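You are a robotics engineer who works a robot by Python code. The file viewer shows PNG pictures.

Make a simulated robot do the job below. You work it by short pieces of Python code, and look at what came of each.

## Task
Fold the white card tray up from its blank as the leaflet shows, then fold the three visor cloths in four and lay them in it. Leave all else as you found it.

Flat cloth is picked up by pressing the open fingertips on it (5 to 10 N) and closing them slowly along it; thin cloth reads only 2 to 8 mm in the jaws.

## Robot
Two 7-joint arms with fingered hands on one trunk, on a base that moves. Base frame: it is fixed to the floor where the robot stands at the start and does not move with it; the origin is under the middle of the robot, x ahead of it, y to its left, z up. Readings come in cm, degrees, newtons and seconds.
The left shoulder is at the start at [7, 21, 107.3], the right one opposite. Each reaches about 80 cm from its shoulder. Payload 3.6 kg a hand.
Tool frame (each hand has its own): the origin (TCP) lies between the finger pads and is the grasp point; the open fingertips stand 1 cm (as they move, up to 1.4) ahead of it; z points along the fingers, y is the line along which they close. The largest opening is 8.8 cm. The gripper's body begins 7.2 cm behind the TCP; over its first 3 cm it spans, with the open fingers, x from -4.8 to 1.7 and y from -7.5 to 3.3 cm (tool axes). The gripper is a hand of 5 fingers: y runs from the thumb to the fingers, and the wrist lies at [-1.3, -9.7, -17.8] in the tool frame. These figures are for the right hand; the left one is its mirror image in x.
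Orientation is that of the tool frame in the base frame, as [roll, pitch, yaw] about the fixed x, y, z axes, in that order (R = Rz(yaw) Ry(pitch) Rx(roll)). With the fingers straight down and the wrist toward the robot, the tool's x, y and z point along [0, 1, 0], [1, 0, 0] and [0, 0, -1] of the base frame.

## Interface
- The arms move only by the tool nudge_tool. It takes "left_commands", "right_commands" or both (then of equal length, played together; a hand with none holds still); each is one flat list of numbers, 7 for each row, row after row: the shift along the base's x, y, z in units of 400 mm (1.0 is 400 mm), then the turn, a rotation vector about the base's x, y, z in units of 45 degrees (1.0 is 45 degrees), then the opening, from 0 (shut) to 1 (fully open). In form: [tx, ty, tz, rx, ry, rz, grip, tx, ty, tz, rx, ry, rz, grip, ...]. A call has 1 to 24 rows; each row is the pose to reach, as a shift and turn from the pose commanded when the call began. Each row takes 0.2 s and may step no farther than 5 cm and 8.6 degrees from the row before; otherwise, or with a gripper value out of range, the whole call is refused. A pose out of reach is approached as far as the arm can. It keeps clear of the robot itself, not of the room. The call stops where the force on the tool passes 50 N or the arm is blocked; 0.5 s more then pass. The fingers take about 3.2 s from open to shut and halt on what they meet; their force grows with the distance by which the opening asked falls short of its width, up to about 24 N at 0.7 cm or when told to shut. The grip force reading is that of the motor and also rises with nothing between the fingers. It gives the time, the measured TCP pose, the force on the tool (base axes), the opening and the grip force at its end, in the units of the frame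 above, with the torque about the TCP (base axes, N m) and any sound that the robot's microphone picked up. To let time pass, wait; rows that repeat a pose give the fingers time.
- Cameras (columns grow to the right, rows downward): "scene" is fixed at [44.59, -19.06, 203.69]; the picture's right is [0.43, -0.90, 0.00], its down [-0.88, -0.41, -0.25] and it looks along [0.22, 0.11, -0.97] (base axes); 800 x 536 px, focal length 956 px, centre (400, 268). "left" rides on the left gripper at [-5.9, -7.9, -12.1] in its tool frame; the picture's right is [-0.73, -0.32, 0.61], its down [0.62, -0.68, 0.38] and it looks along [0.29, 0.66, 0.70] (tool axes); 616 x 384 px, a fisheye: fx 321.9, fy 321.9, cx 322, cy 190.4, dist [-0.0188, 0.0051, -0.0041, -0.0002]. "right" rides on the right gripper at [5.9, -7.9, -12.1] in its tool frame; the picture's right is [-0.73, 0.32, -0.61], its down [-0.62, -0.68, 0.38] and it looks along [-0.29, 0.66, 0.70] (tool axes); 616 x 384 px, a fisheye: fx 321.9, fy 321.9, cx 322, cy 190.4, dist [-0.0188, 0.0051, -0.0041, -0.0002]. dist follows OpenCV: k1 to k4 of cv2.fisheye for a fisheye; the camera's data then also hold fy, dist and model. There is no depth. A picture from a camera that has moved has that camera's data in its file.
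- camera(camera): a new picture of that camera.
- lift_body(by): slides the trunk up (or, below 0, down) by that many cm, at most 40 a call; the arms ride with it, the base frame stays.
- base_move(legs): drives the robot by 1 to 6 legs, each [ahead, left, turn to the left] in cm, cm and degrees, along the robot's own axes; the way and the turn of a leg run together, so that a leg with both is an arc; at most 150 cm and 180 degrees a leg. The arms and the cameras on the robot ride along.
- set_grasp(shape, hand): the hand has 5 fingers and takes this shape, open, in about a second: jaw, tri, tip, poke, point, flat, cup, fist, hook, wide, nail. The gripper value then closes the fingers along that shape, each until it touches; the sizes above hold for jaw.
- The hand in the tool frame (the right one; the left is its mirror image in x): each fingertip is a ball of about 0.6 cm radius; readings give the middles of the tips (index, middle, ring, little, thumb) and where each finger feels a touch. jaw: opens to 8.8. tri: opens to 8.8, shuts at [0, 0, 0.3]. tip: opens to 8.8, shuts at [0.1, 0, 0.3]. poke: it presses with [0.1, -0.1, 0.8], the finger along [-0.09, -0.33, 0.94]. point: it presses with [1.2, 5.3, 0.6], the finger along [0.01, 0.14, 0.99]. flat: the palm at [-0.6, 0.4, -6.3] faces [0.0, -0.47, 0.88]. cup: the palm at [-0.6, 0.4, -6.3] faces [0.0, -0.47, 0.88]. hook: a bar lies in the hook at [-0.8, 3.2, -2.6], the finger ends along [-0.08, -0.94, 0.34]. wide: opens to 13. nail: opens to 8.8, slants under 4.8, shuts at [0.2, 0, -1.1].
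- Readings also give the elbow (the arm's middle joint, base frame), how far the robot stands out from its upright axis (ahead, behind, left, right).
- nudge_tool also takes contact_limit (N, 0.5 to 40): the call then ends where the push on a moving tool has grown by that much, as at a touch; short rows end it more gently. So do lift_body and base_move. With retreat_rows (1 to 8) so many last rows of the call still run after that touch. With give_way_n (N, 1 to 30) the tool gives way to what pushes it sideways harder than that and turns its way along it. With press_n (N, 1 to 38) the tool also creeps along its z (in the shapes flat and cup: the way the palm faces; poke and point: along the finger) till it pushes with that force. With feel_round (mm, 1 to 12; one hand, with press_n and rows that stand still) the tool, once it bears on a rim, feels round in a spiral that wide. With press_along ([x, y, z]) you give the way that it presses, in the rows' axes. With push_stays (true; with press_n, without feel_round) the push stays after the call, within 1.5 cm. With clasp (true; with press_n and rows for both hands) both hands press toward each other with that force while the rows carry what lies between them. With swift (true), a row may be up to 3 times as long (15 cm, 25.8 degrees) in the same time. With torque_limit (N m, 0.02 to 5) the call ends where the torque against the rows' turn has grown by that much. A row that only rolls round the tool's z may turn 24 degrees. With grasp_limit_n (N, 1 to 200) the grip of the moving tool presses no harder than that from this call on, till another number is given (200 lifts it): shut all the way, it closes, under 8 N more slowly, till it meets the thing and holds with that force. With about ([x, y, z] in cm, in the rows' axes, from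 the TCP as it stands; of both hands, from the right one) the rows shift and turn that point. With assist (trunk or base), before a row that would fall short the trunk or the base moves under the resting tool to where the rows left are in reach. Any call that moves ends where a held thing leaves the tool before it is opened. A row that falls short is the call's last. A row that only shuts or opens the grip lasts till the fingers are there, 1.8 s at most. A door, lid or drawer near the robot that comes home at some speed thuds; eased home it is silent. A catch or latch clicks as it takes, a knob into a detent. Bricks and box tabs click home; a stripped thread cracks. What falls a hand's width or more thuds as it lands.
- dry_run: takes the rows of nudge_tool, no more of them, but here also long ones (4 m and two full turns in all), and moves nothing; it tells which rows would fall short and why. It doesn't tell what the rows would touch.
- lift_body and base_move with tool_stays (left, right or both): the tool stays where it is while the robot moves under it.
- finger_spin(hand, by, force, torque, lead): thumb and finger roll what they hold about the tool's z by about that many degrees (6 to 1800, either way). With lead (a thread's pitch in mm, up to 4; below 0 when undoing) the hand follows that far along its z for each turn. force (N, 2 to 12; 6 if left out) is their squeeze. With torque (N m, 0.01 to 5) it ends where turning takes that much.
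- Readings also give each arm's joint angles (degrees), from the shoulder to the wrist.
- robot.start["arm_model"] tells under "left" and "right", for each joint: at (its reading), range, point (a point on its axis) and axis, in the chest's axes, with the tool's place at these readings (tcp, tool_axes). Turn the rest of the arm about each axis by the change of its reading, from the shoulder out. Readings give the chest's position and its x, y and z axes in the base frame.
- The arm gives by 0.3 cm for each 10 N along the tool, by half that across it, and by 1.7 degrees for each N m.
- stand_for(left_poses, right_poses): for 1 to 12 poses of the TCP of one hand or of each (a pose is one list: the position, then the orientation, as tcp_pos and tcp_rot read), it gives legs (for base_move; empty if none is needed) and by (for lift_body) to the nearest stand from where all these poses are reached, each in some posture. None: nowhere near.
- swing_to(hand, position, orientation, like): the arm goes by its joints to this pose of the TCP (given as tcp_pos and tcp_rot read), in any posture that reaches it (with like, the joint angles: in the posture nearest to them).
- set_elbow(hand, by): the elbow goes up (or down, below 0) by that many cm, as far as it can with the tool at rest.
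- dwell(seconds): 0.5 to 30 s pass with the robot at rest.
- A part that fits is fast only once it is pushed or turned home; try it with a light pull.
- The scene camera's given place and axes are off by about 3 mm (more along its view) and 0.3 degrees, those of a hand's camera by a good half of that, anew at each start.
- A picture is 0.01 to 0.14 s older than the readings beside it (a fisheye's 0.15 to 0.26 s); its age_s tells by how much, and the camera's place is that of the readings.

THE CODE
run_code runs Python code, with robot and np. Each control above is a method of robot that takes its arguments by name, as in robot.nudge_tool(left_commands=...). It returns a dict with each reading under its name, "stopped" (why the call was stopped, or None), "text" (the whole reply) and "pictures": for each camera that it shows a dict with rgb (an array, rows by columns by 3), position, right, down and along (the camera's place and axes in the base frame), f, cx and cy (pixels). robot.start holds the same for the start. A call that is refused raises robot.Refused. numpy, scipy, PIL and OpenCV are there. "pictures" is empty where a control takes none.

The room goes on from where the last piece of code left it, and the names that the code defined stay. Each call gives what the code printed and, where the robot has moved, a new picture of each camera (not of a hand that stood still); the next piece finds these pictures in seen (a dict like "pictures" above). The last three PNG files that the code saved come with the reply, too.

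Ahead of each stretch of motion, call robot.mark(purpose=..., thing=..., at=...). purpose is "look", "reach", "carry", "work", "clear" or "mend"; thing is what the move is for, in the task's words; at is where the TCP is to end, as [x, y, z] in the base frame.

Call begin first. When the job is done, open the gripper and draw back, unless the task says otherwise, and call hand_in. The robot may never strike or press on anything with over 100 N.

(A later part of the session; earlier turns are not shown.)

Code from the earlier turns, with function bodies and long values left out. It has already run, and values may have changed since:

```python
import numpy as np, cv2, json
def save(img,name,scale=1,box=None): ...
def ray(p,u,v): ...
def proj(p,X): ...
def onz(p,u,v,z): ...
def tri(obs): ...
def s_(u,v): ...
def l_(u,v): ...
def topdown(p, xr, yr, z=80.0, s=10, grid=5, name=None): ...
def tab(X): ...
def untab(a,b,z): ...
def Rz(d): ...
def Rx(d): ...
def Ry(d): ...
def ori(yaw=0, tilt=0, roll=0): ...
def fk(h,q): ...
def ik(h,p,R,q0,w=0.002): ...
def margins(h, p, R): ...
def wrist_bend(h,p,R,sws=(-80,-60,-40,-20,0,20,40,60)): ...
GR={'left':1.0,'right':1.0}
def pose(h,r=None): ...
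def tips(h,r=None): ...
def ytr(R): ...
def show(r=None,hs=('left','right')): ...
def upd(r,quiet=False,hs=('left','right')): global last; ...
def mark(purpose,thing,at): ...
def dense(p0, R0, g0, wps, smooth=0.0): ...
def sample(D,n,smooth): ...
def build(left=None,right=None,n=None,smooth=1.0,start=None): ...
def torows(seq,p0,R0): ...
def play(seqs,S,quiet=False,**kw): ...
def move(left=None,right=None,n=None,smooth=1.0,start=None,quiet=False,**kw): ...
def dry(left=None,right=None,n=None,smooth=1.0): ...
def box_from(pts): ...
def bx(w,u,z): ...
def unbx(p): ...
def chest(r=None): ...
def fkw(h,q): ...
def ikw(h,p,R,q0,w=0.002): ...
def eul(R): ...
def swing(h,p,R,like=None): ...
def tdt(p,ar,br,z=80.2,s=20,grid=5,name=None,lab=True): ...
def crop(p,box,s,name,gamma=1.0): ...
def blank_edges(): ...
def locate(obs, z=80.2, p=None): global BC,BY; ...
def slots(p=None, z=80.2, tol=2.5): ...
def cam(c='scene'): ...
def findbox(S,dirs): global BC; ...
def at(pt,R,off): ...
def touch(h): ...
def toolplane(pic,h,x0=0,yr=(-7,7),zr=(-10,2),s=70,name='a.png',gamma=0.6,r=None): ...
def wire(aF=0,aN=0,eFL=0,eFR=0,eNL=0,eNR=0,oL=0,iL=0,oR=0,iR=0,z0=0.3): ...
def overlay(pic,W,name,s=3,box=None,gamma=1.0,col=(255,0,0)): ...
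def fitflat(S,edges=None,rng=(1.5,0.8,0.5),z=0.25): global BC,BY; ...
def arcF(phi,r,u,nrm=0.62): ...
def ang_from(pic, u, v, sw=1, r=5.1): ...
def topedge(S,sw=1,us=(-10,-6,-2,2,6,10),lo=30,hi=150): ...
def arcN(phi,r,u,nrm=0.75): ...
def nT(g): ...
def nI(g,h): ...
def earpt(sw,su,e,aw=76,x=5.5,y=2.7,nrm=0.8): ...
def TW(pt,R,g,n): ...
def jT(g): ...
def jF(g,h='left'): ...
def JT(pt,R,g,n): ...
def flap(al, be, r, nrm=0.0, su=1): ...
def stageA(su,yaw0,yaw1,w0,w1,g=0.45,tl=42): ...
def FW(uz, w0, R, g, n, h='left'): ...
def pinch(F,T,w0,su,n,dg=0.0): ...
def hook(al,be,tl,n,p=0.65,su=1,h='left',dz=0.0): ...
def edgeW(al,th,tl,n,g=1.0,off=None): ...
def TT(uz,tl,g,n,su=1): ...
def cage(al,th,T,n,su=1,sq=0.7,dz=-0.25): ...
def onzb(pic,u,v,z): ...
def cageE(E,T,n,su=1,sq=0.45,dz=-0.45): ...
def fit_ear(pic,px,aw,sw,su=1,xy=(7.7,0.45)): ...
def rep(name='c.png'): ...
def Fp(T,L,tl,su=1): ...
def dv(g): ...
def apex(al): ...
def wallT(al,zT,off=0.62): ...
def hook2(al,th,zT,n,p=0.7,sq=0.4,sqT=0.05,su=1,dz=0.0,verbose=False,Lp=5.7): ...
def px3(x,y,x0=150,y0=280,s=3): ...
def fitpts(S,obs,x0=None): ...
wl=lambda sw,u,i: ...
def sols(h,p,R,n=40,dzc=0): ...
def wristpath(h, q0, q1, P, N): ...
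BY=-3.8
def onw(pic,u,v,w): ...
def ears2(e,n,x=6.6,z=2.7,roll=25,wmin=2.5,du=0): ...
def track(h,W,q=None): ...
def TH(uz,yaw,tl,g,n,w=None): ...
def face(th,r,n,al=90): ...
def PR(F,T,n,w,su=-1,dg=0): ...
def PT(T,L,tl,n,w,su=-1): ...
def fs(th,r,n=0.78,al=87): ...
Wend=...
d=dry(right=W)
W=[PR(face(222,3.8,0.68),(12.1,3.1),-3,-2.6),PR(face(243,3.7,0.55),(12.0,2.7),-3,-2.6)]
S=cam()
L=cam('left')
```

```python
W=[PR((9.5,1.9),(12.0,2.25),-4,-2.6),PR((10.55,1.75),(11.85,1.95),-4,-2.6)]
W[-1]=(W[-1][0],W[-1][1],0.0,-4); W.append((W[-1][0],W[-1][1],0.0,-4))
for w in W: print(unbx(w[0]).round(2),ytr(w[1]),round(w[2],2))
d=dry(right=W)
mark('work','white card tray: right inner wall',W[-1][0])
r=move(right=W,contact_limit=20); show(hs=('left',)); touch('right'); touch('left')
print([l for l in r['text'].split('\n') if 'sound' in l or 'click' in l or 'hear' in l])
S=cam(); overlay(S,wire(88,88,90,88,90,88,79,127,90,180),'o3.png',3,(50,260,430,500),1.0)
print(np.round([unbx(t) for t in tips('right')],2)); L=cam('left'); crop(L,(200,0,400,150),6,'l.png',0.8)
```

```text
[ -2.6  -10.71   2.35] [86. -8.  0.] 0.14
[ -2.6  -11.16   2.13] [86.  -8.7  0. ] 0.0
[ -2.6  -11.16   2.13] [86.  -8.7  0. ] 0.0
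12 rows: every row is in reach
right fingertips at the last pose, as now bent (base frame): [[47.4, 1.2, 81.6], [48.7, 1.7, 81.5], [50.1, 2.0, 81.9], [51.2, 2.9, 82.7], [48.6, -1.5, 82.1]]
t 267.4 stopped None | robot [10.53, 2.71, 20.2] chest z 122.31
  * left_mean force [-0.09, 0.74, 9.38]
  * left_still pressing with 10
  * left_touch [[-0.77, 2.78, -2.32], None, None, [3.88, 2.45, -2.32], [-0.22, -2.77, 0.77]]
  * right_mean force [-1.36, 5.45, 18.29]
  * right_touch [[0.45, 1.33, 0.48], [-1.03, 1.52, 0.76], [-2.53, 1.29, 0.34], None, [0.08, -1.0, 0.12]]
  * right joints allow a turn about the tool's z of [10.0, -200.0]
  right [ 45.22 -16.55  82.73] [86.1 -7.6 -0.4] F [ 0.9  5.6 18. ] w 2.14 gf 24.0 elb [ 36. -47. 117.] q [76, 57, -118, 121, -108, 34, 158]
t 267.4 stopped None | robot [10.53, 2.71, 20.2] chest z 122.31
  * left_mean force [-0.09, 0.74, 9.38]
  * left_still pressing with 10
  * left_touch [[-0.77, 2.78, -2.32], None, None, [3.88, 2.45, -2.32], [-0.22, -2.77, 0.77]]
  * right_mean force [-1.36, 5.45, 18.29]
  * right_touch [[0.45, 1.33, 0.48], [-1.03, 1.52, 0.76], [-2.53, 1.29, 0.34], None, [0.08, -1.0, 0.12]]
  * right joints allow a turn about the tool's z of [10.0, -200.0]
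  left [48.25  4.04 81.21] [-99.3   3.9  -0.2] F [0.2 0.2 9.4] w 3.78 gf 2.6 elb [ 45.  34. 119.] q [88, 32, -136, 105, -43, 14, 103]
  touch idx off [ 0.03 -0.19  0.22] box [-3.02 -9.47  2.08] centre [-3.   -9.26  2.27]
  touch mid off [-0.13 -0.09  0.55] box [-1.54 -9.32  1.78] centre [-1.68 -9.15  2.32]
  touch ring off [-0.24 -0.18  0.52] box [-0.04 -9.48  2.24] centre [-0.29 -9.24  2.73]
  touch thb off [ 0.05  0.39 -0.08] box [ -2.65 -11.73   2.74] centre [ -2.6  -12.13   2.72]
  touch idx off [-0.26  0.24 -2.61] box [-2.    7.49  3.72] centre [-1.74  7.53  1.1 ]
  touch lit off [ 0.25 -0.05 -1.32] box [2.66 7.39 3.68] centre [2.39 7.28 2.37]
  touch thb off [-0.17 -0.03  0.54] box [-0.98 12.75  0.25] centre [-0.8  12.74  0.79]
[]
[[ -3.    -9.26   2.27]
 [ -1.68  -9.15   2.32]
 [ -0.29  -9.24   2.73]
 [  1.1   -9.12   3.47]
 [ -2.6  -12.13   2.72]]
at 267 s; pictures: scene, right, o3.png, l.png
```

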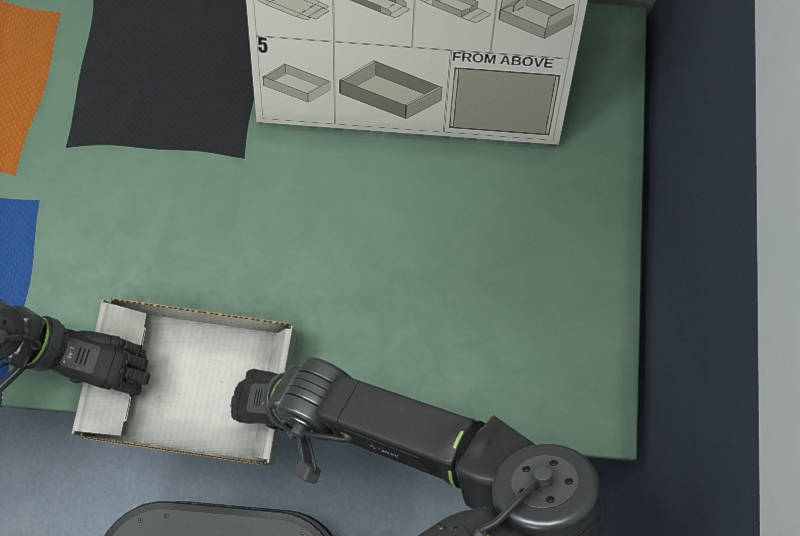

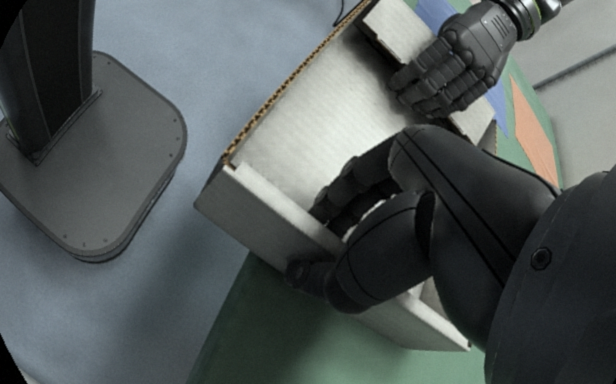

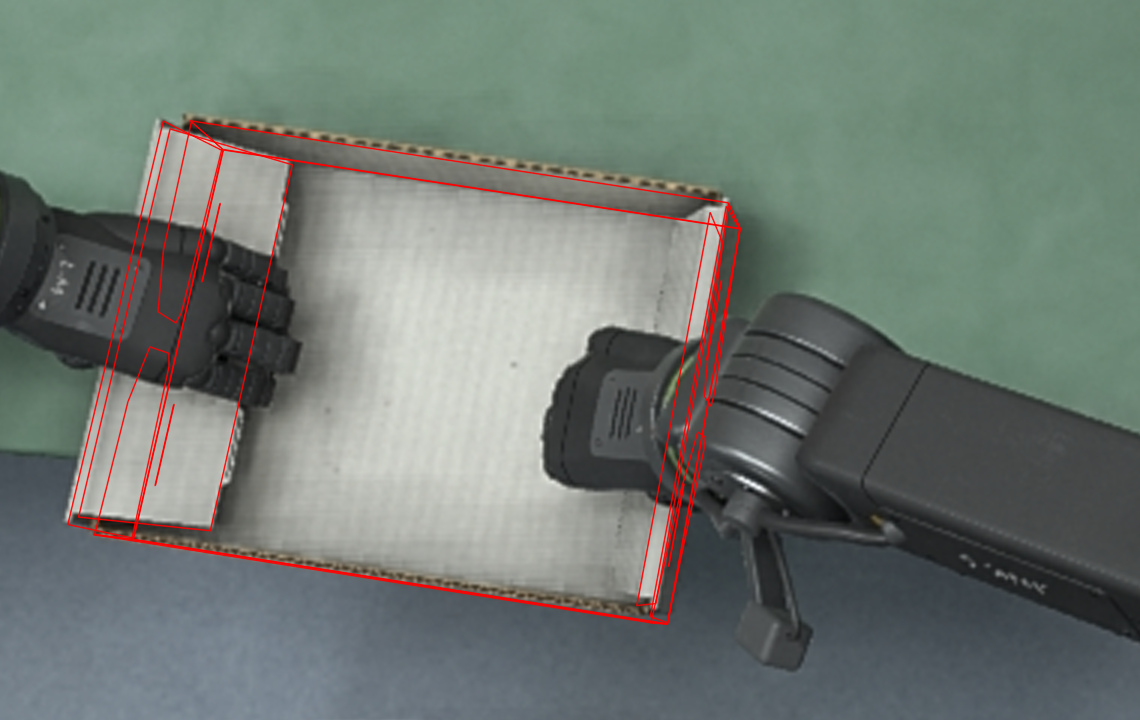

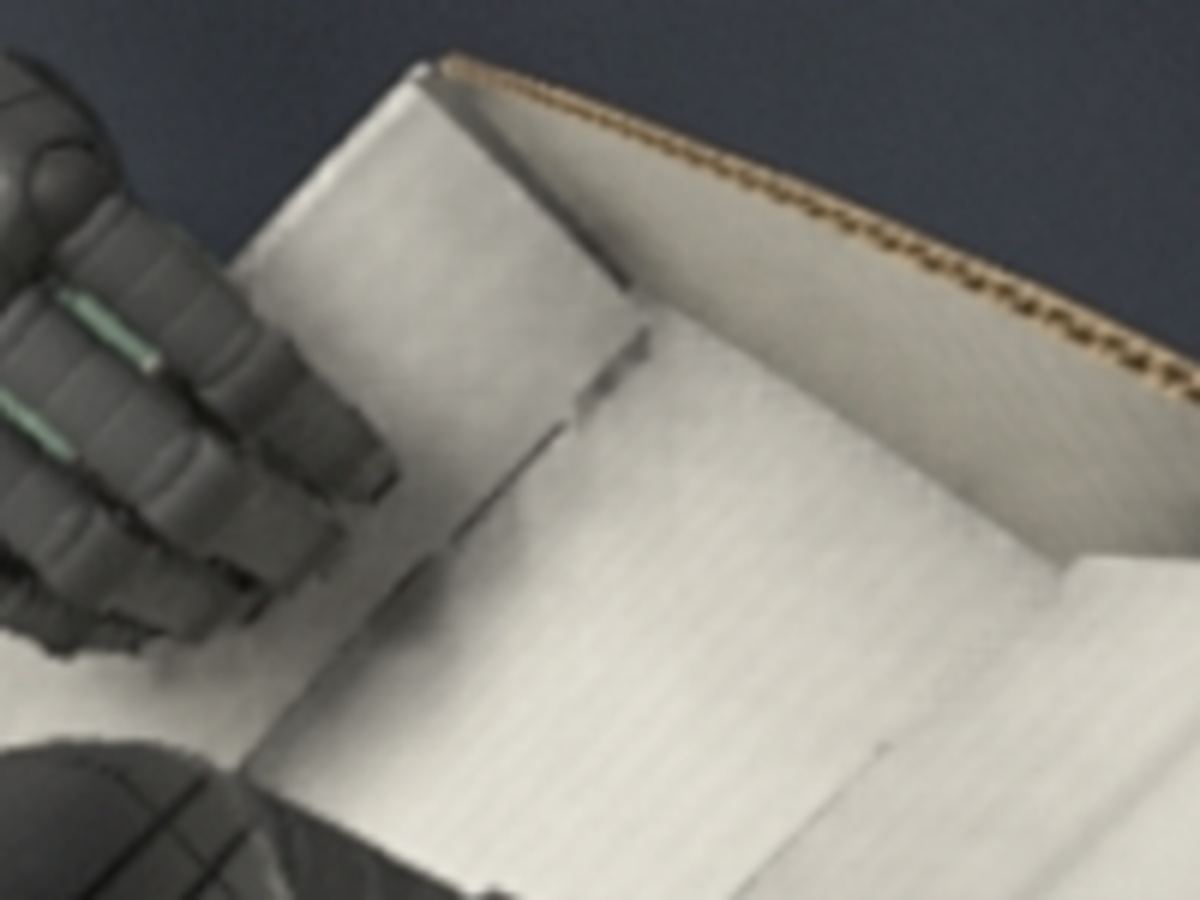

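```python
def snd(r): 
    x=[l for l in r['text'].split('\n') if any(k in l.lower() for k in('sound','click','heard','thud'))]; print('SOUND',x)
p,R=pose('right'); R2=ori(BY+90,-1.5); p2=p+[0,0,0.68]
mark('work','white card tray: right inner wall',p2)
r=move(right=[(p2,R2,0.0,-4),(p2,R2,0.0,-4)]); snd(r); show(hs=('left',)); touch('right')
S=cam(); overlay(S,wire(88,88,90,88,90,88,79,127,90,180),'o3.png',3,(50,260,430,500),1.0)
print(np.round([unbx(t) for t in tips('right')],2)); L=cam('left'); crop(L,(200,0,400,150),6,'l.png',0.8)
```

```text
t 269.4 stopped None | robot [10.54, 2.71, 20.2] chest z 122.3
  * left_mean force [-0.48, 2.14, 8.71]
  * left_still pressing with 10
  * left_touch [[-0.73, 2.95, -2.28], None, None, [3.73, 2.55, -2.26], [-0.19, -2.81, 0.73]]
  * right_mean force [-1.44, 0.96, 3.2]
  * right_touch [[0.39, 1.25, 0.36], [-1.17, 1.48, 0.73], [-2.3, 1.2, 0.1], None, [0.07, -0.82, 0.1]]
  * right joints allow a turn about the tool's z of [10.0, -220.0]
  right [ 45.19 -16.87  82.79] [85.8 -2.5  0.7] F [-0.8  1.7  2.7] w 1.92 gf 23.9 elb [ 35. -48. 117.] q [76, 60, -118, 120, -98, 29, 148]
SOUND []
t 269.4 stopped None | robot [10.54, 2.71, 20.2] chest z 122.3
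  * left_mean force [-0.48, 2.14, 8.71]
  * left_still pressing with 10
  * left_touch [[-0.73, 2.95, -2.28], None, None, [3.73, 2.55, -2.26], [-0.19, -2.81, 0.73]]
  * right_mean force [-1.44, 0.96, 3.2]
  * right_touch [[0.39, 1.25, 0.36], [-1.17, 1.48, 0.73], [-2.3, 1.2, 0.1], None, [0.07, -0.82, 0.1]]
  * right joints allow a turn about the tool's z of [10.0, -220.0]
  left [48.3   4.04 81.18] [-99.2   3.9  -0.2] F [0.  1.2 8.8] w 3.88 gf 4.6 elb [ 45.  34. 119.] q [88, 32, -136, 105, -43, 14, 103]
  touch idx off [ 0.05 -0.44  0.17] box [-2.97 -9.81  2.38] centre [-2.91 -9.37  2.53]
  touch mid off [-0.22 -0.22  0.43] box [-1.41 -9.61  1.98] centre [-1.62 -9.37  2.4 ]
  touch ring off [ 0.01 -0.37  0.14] box [-0.27 -9.86  2.61] centre [-0.26 -9.48  2.73]
  touch thb off [-0.03  0.27 -0.03] box [ -2.65 -11.87   2.73] centre [ -2.68 -12.14   2.71]
[[ -2.91  -9.37   2.53]
 [ -1.62  -9.37   2.4 ]
 [ -0.26  -9.48   2.73]
 [  1.12  -9.54   3.6 ]
 [ -2.68 -12.14   2.71]]
at 269 s; pictures: scene, right, o3.png, l.png
```

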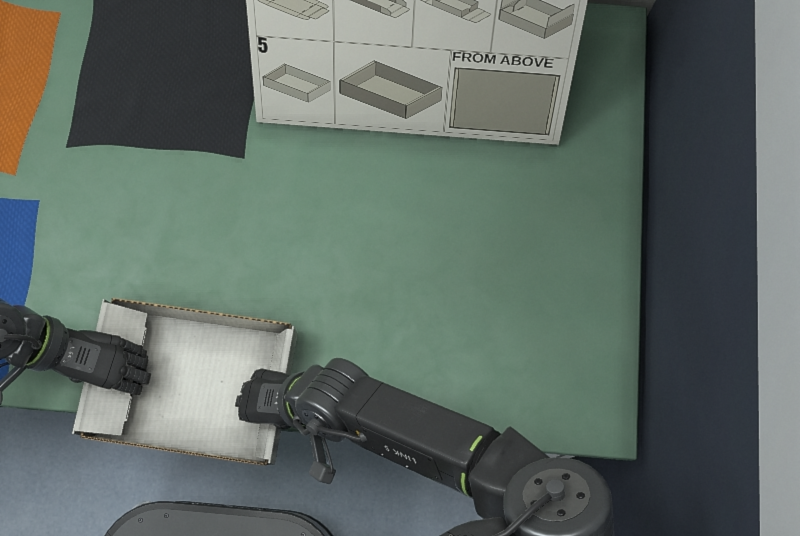

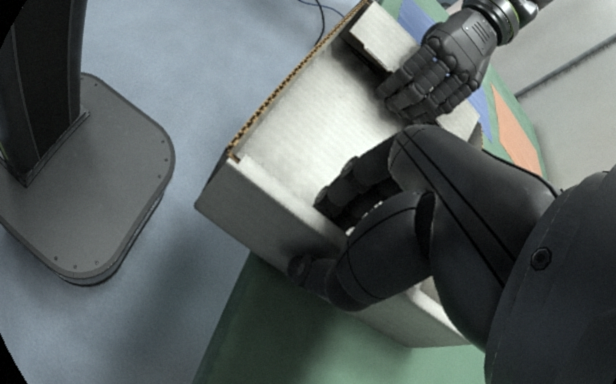

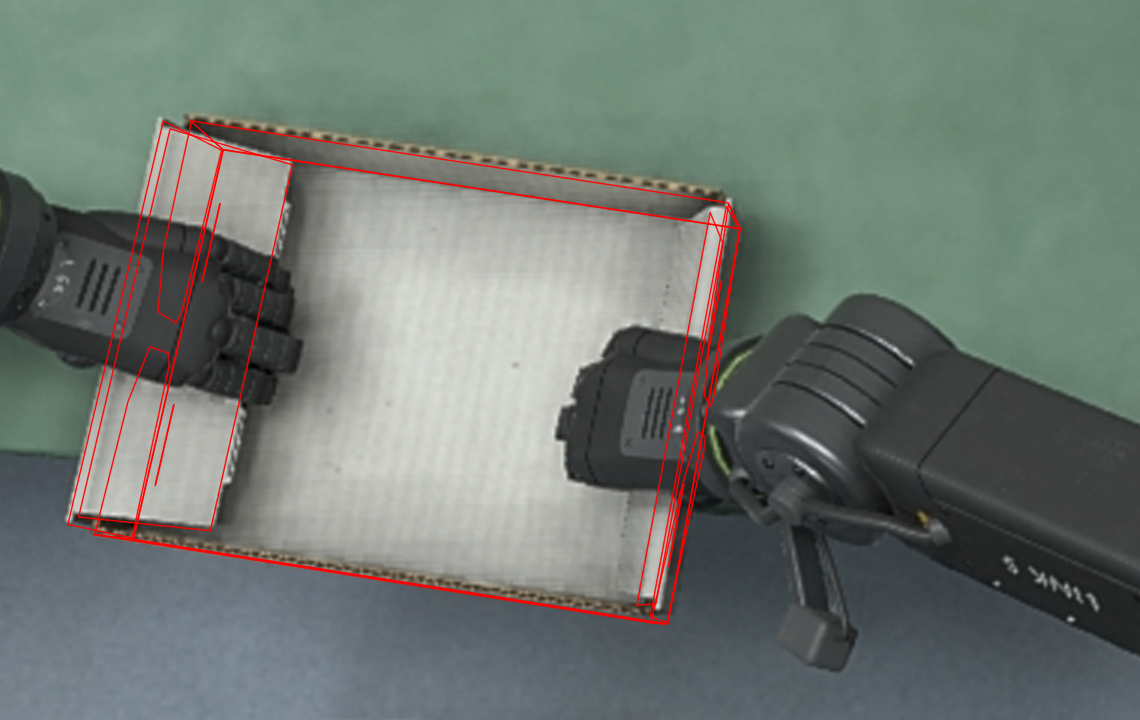

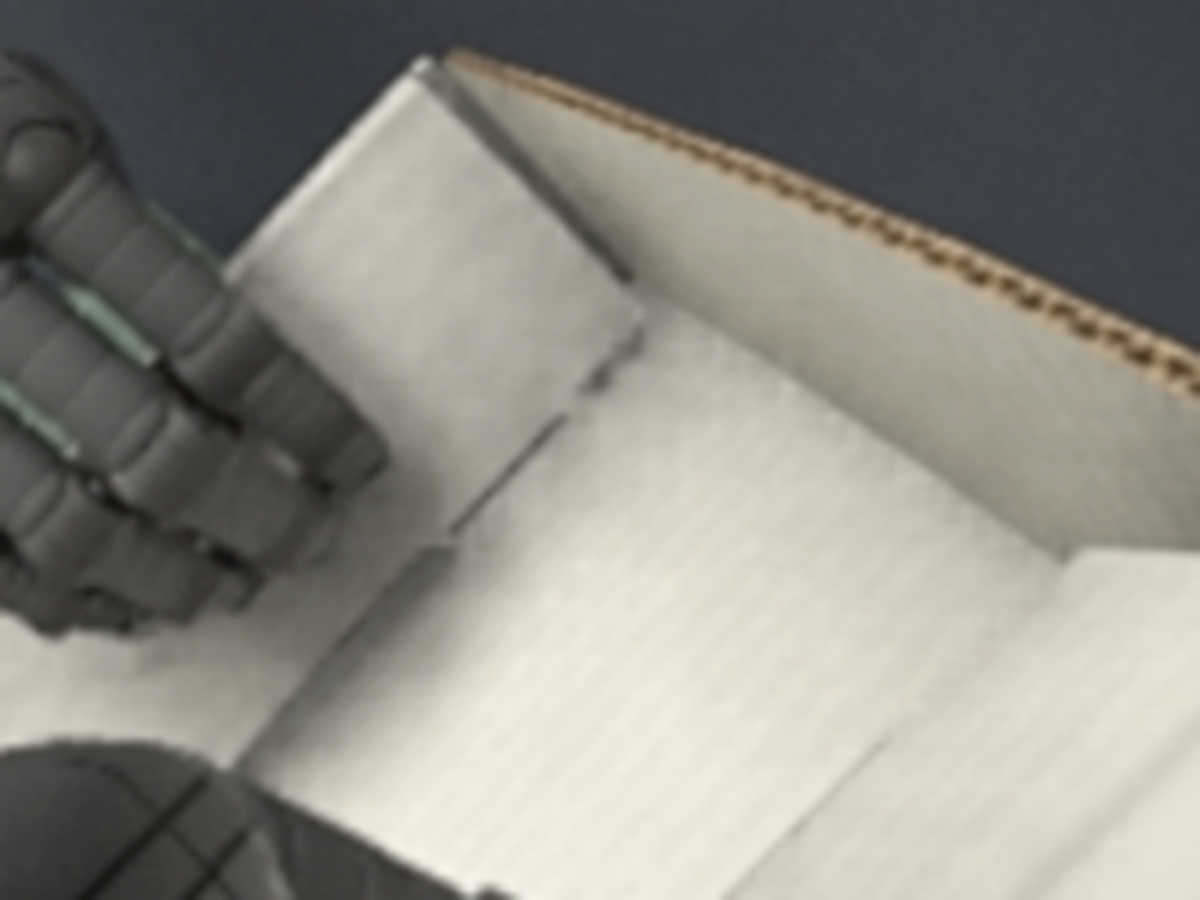

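```python
r=upd(robot.dwell(seconds=4),hs=('right',)); snd(r); touch('right'); print(r['right_fingertips'])
Rc=cam('right'); crop(Rc,(180,120,500,370),4,'c.png',0.8); L=cam('left'); crop(L,(230,0,330,140),8,'l.png',1.0); S=cam(); crop(S,(230,305,320,385),12,'s.png',1.5)
```

```text
t 273.4 stopped None | robot [10.53, 2.71, 20.2] chest z 122.31
  * left_mean force [0.01, 0.65, 9.79]
  * left_still pressing with 10
  * left_touch [[-0.75, 2.87, -2.24], None, None, [3.77, 2.55, -2.31], [-0.15, -2.78, 0.76]]
  * right_mean force [-1.85, 1.16, 3.13]
  * right_touch [[0.36, 1.28, 0.24], [-1.23, 1.46, 0.63], [-2.29, 1.24, 0.09], None, [-0.02, -0.8, 0.14]]
  right [ 45.16 -16.87  82.77] [85.9 -2.5  0.7] F [-1.5  1.6  3.2] w 1.92 gf 24.2 elb [ 35. -48. 117.] q [76, 60, -118, 119, -98, 29, 147]
SOUND []
  touch idx off [ 0.02 -0.41  0.05] box [-2.97 -9.78  2.48] centre [-2.95 -9.37  2.51]
  touch mid off [-0.25 -0.21  0.3 ] box [-1.38 -9.62  2.06] centre [-1.63 -9.4   2.36]
  touch ring off [ 0.02 -0.33  0.13] box [-0.32 -9.82  2.6 ] centre [-0.29 -9.48  2.71]
  touch thb off [-0.07  0.38  0.08] box [ -2.59 -11.85   2.66] centre [ -2.66 -12.23   2.76]
[[0.34, 1.69, 0.19], [-0.98, 1.67, 0.33], [-2.31, 1.57, -0.04], [-3.68, 1.48, -0.92], [0.05, -1.18, 0.06]]
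at 273 s; pictures: scene, c.png, l.png, s.png
```

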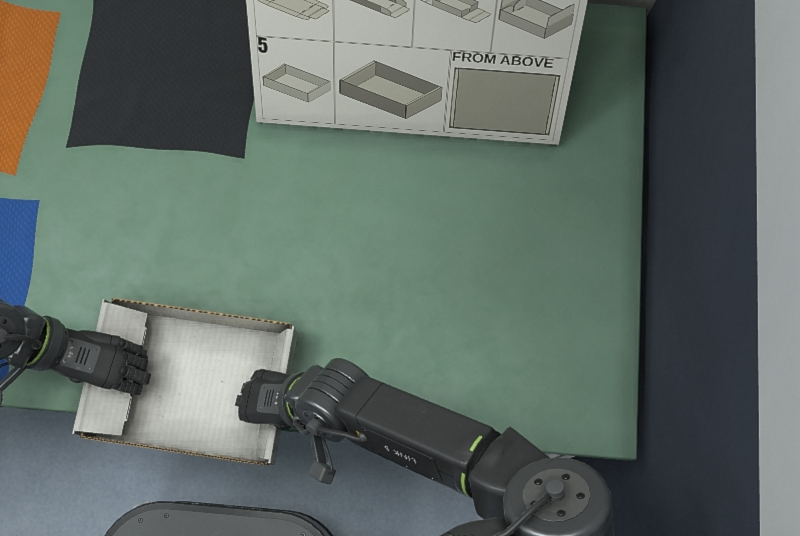

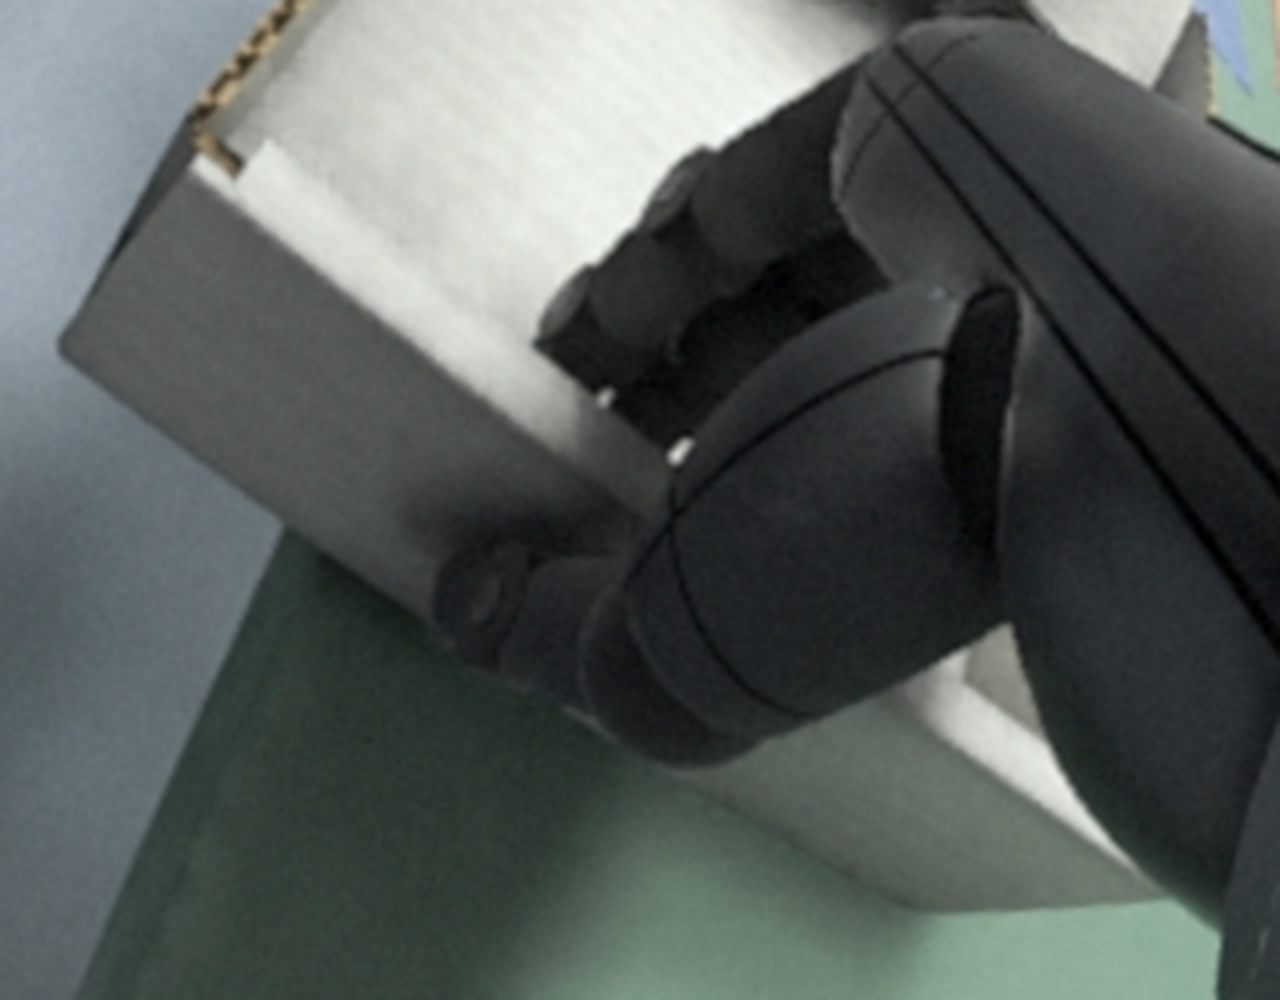

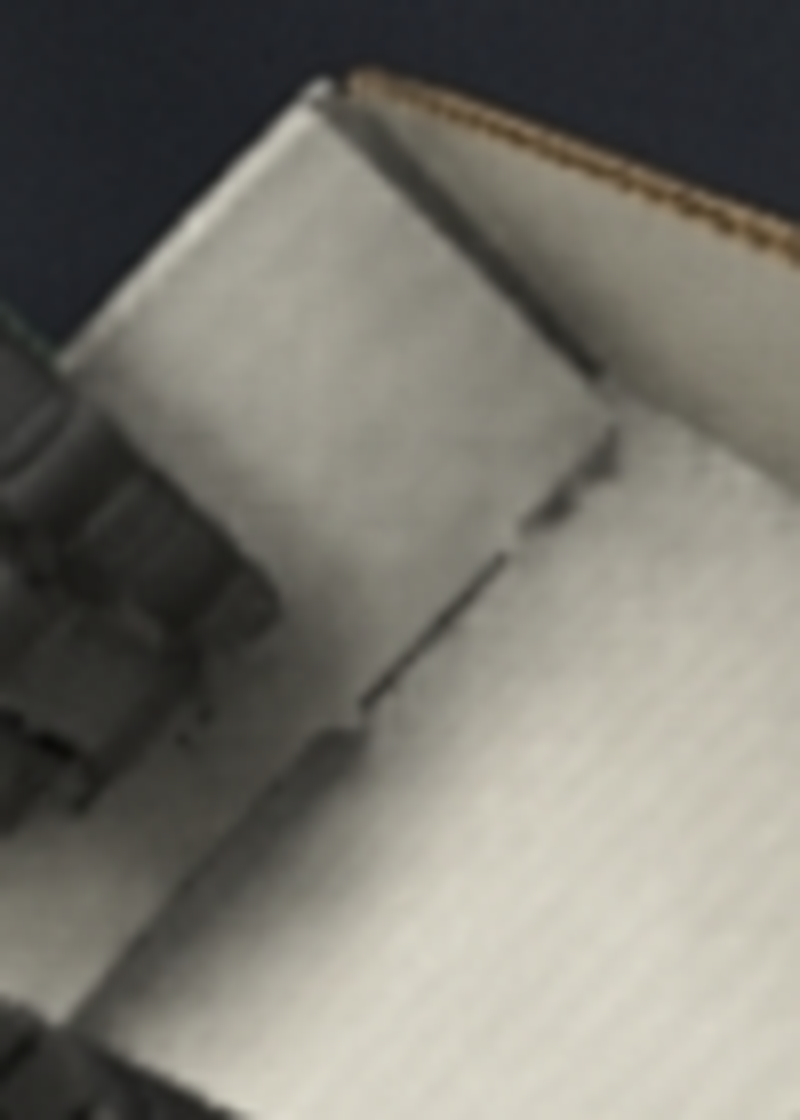

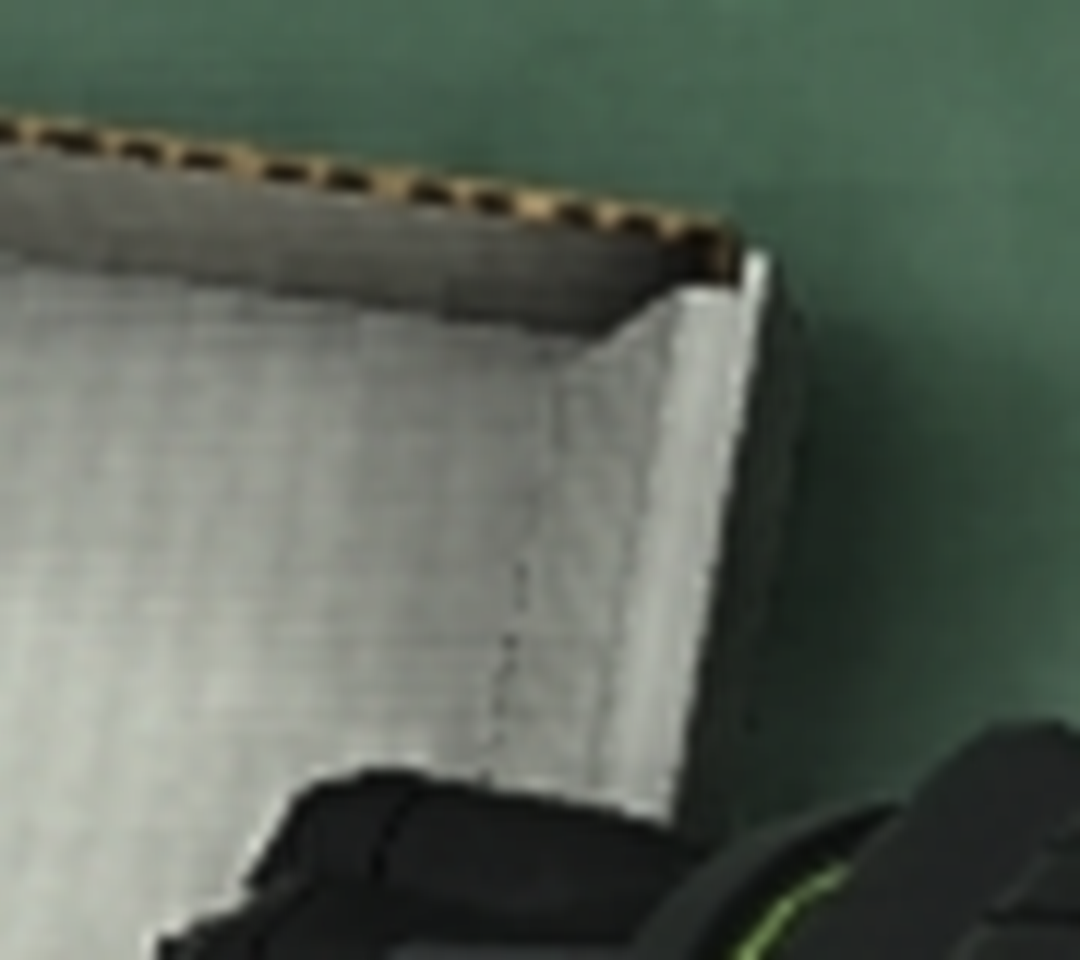

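```python
p,R=pose('right'); 
W=[PR((8.75,2.3),(12.4,2.5),-4,-2.6),PR((8.35,1.12),(12.3,1.3),-3,-2.6),PR((9.5,1.15),(12.1,1.25),-4,-2.6)]
e=PR((10.2,1.3),(11.7,1.22),-3,-2.6); W+=[(e[0],e[1],0.0,-3),(e[0],e[1],0.0,-5)]
for w in W: print(unbx(w[0]).round(2),ytr(w[1]),round(w[2],2))
GR['right']=0.12
mark('work','white card tray: right inner wall',W[-1][0])
r=move(right=W); snd(r); show(hs=('left',)); touch('right'); print(r['right_fingertips'])
S=cam(); crop(S,(200,305,320,480),6,'s.png',1.5); L=cam('left'); crop(L,(230,0,330,140),8,'l.png',1.0)
```

```text
[ -2.6  -10.56   2.68] [86.  -3.1  0. ] 0.27
[ -2.6  -10.31   1.49] [86.  -2.6  0. ] 0.3
[ -2.6  -10.79   1.48] [86.  -2.2  0. ] 0.15
[ -2.6  -10.96   1.54] [86.   3.1  0. ] 0.0
[ -2.6  -10.96   1.54] [86.   3.1  0. ] 0.0
t 277.7 stopped None | robot [10.54, 2.71, 20.2] chest z 122.3
  * left_mean force [-1.43, 3.5, 10.01]
  * left_still pressing with 10
  * left_touch [[-0.66, 2.76, -2.28], None, None, [3.89, 2.49, -2.4], [-0.11, -2.7, 0.58]]
  * right_mean force [1.1, -6.68, 1.63]
  * right_touch [[0.39, 0.93, 0.22], [-0.92, 0.88, 0.17], [-2.35, 0.97, -0.2], None, [-0.03, -0.36, -0.03]]
  * right joints allow a turn about the tool's z of [0.0, -220.0]
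  right [ 45.13 -17.16  81.41] [85.8  2.8  0.1] F [-1.4 -7.2  1.7] w 1.86 gf 24.3 elb [ 34. -48. 116.] q [71, 62, -116, 116, -87, 23, 133]
SOUND []
t 277.7 stopped None | robot [10.54, 2.71, 20.2] chest z 122.3
  * left_mean force [-1.43, 3.5, 10.01]
  * left_still pressing with 10
  * left_touch [[-0.66, 2.76, -2.28], None, None, [3.89, 2.49, -2.4], [-0.11, -2.7, 0.58]]
  * right_mean force [1.1, -6.68, 1.63]
  * right_touch [[0.39, 0.93, 0.22], [-0.92, 0.88, 0.17], [-2.35, 0.97, -0.2], None, [-0.03, -0.36, -0.03]]
  * right joints allow a turn about the tool's z of [0.0, -220.0]
  left [48.26  4.05 81.18] [-99.1   3.8  -0.2] F [-0.   3.6 10. ] w 3.88 gf 5.6 elb [ 45.  34. 119.] q [88, 32, -136, 105, -43, 14, 102]
  touch idx off [ 0.04 -0.3  -0.01] box [ -3.01 -10.41   1.24] centre [ -2.97 -10.11   1.24]
  touch mid off [ 0.05 -0.54 -0.03] box [ -1.7  -10.46   1.28] centre [-1.65 -9.92  1.28]
  touch ring off [-0.03 -0.3  -0.1 ] box [ -0.27 -10.4    1.65] centre [ -0.3  -10.09   1.57]
  touch thb off [-0.05  0.45 -0.04] box [ -2.59 -11.71   1.42] centre [ -2.64 -12.16   1.36]
[[0.35, 1.23, 0.23], [-0.97, 1.42, 0.2], [-2.32, 1.27, -0.1], [-3.52, 1.67, -1.02], [0.02, -0.81, 0.01]]
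at 278 s; pictures: scene, right, s.png, l.png
```

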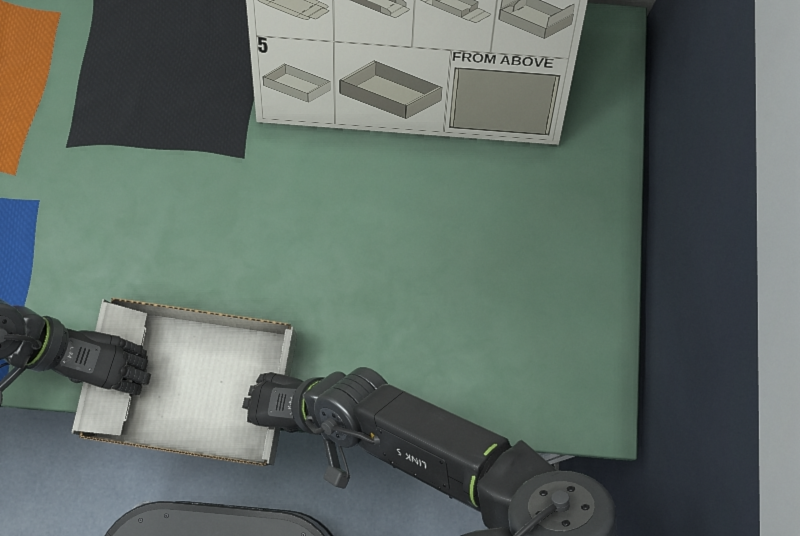

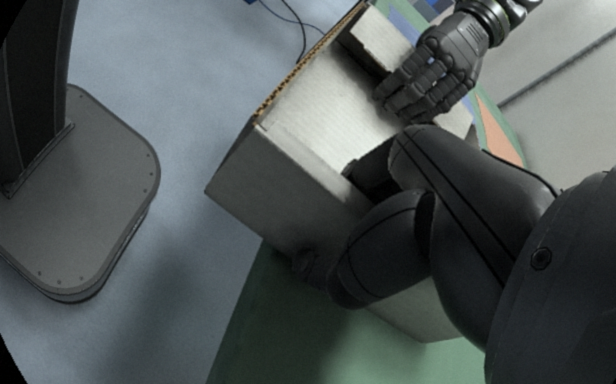

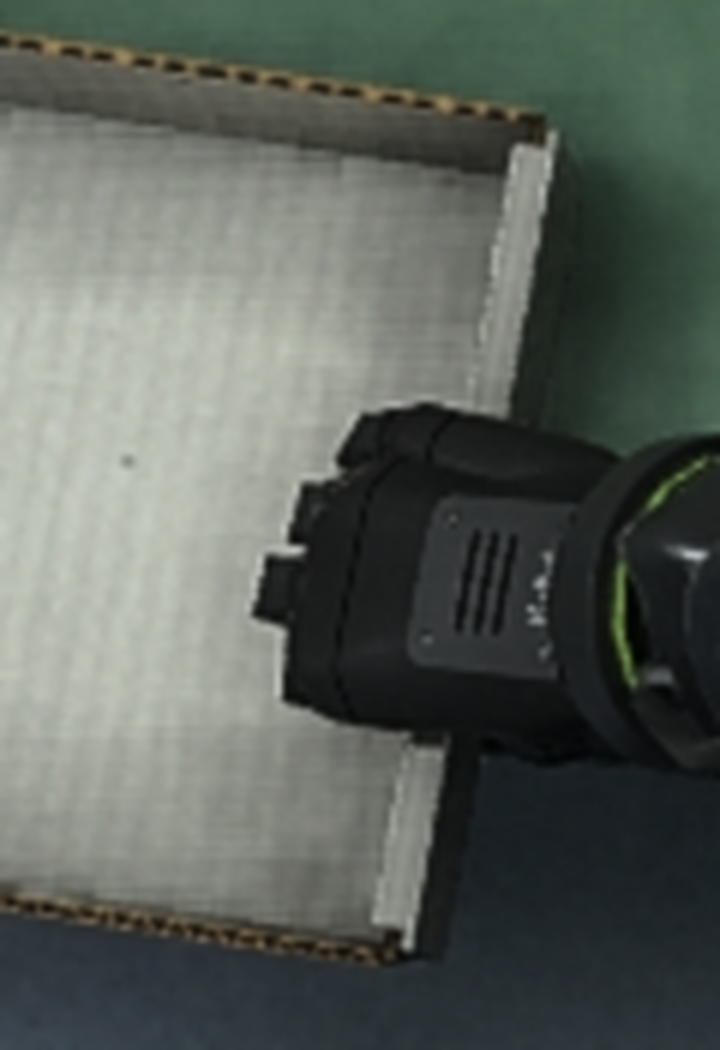

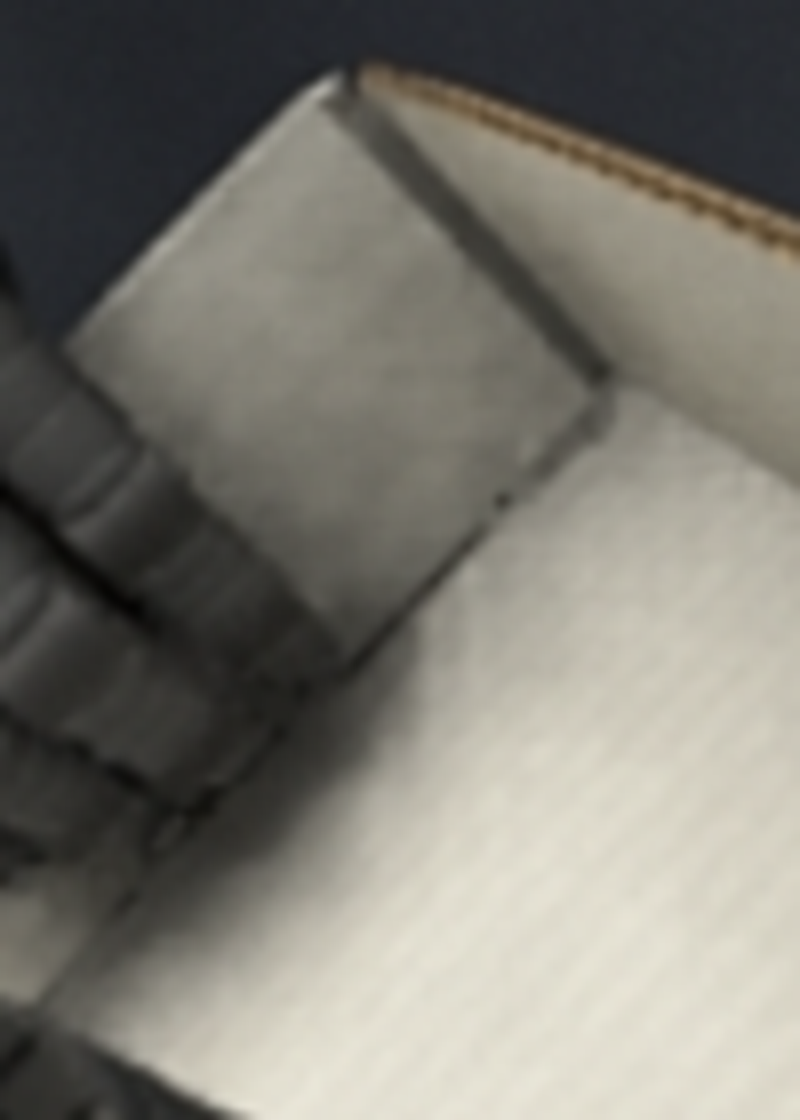

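```python
p,R=pose('right'); R2=ori(BY+90,5.5); p2=p+Rz(BY)@np.array([0,-0.55,0.05])
mark('work','white card tray: right inner wall',p2)
r=move(right=[(p2,R2,0.0,-4),(p2,R2,0.0,-4)]); snd(r); show(hs=('left',)); touch('right'); print(r['right_fingertips'])
S=cam(); crop(S,(200,305,320,480),6,'s.png',1.5); L=cam('left'); crop(L,(230,0,330,140),8,'l.png',1.0)
```

```text
t 280.1 stopped None | robot [10.53, 2.71, 20.2] chest z 122.3
  * left_mean force [-0.68, 1.03, 9.66]
  * left_still pressing with 10
  * left_touch [[-0.61, 2.93, -2.26], None, None, [3.81, 2.54, -2.45], [-0.22, -2.78, 0.72]]
  * right_mean force [-1.41, 0.75, 0.71]
  * right_touch [[0.3, 0.74, 0.24], [-0.91, 0.83, 0.21], [-2.25, 0.77, -0.13], [-3.49, 0.85, -1.11], [0.0, -0.19, 0.11]]
  * right joints allow a turn about the tool's z of [0.0, -220.0]
  right [ 45.06 -17.44  81.5 ] [86.1  5.4  0.1] F [-2.1  1.5  0.5] w 1.24 gf 24.0 elb [ 33. -49. 115.] q [69, 63, -114, 115, -78, 23, 122]
SOUND []
t 280.1 stopped None | robot [10.53, 2.71, 20.2] chest z 122.3
  * left_mean force [-0.68, 1.03, 9.66]
  * left_still pressing with 10
  * left_touch [[-0.61, 2.93, -2.26], None, None, [3.81, 2.54, -2.45], [-0.22, -2.78, 0.72]]
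  * right_mean force [-1.41, 0.75, 0.71]
  * right_touch [[0.3, 0.74, 0.24], [-0.91, 0.83, 0.21], [-2.25, 0.77, -0.13], [-3.49, 0.85, -1.11], [0.0, -0.19, 0.11]]
  * right joints allow a turn about the tool's z of [0.0, -220.0]
  left [48.28  4.06 81.18] [-99.2   3.8  -0.2] F [-0.   1.3  9.3] w 3.88 gf 4.2 elb [ 45.  34. 119.] q [88, 32, -136, 105, -43, 14, 103]
  touch idx off [ 0.05 -0.3   0.04] box [ -2.97 -10.87   1.33] centre [ -2.93 -10.57   1.4 ]
  touch mid off [-0.02 -0.44  0.02] box [ -1.76 -10.78   1.37] centre [ -1.79 -10.34   1.43]
  touch ring off [ 0.03 -0.41  0.  ] box [ -0.42 -10.86   1.7 ] centre [ -0.4  -10.46   1.74]
  touch lit off [ 0.04 -0.39 -0.15] box [  0.82 -10.87   2.68] centre [  0.86 -10.47   2.57]
  touch thb off [0.   0.37 0.08] box [ -2.67 -11.8    1.37] centre [ -2.67 -12.18   1.42]
[[0.25, 1.04, 0.2], [-0.89, 1.27, 0.19], [-2.28, 1.18, -0.13], [-3.53, 1.24, -0.96], [0.0, -0.56, 0.03]]
at 280 s; pictures: scene, right, s.png, l.png
```

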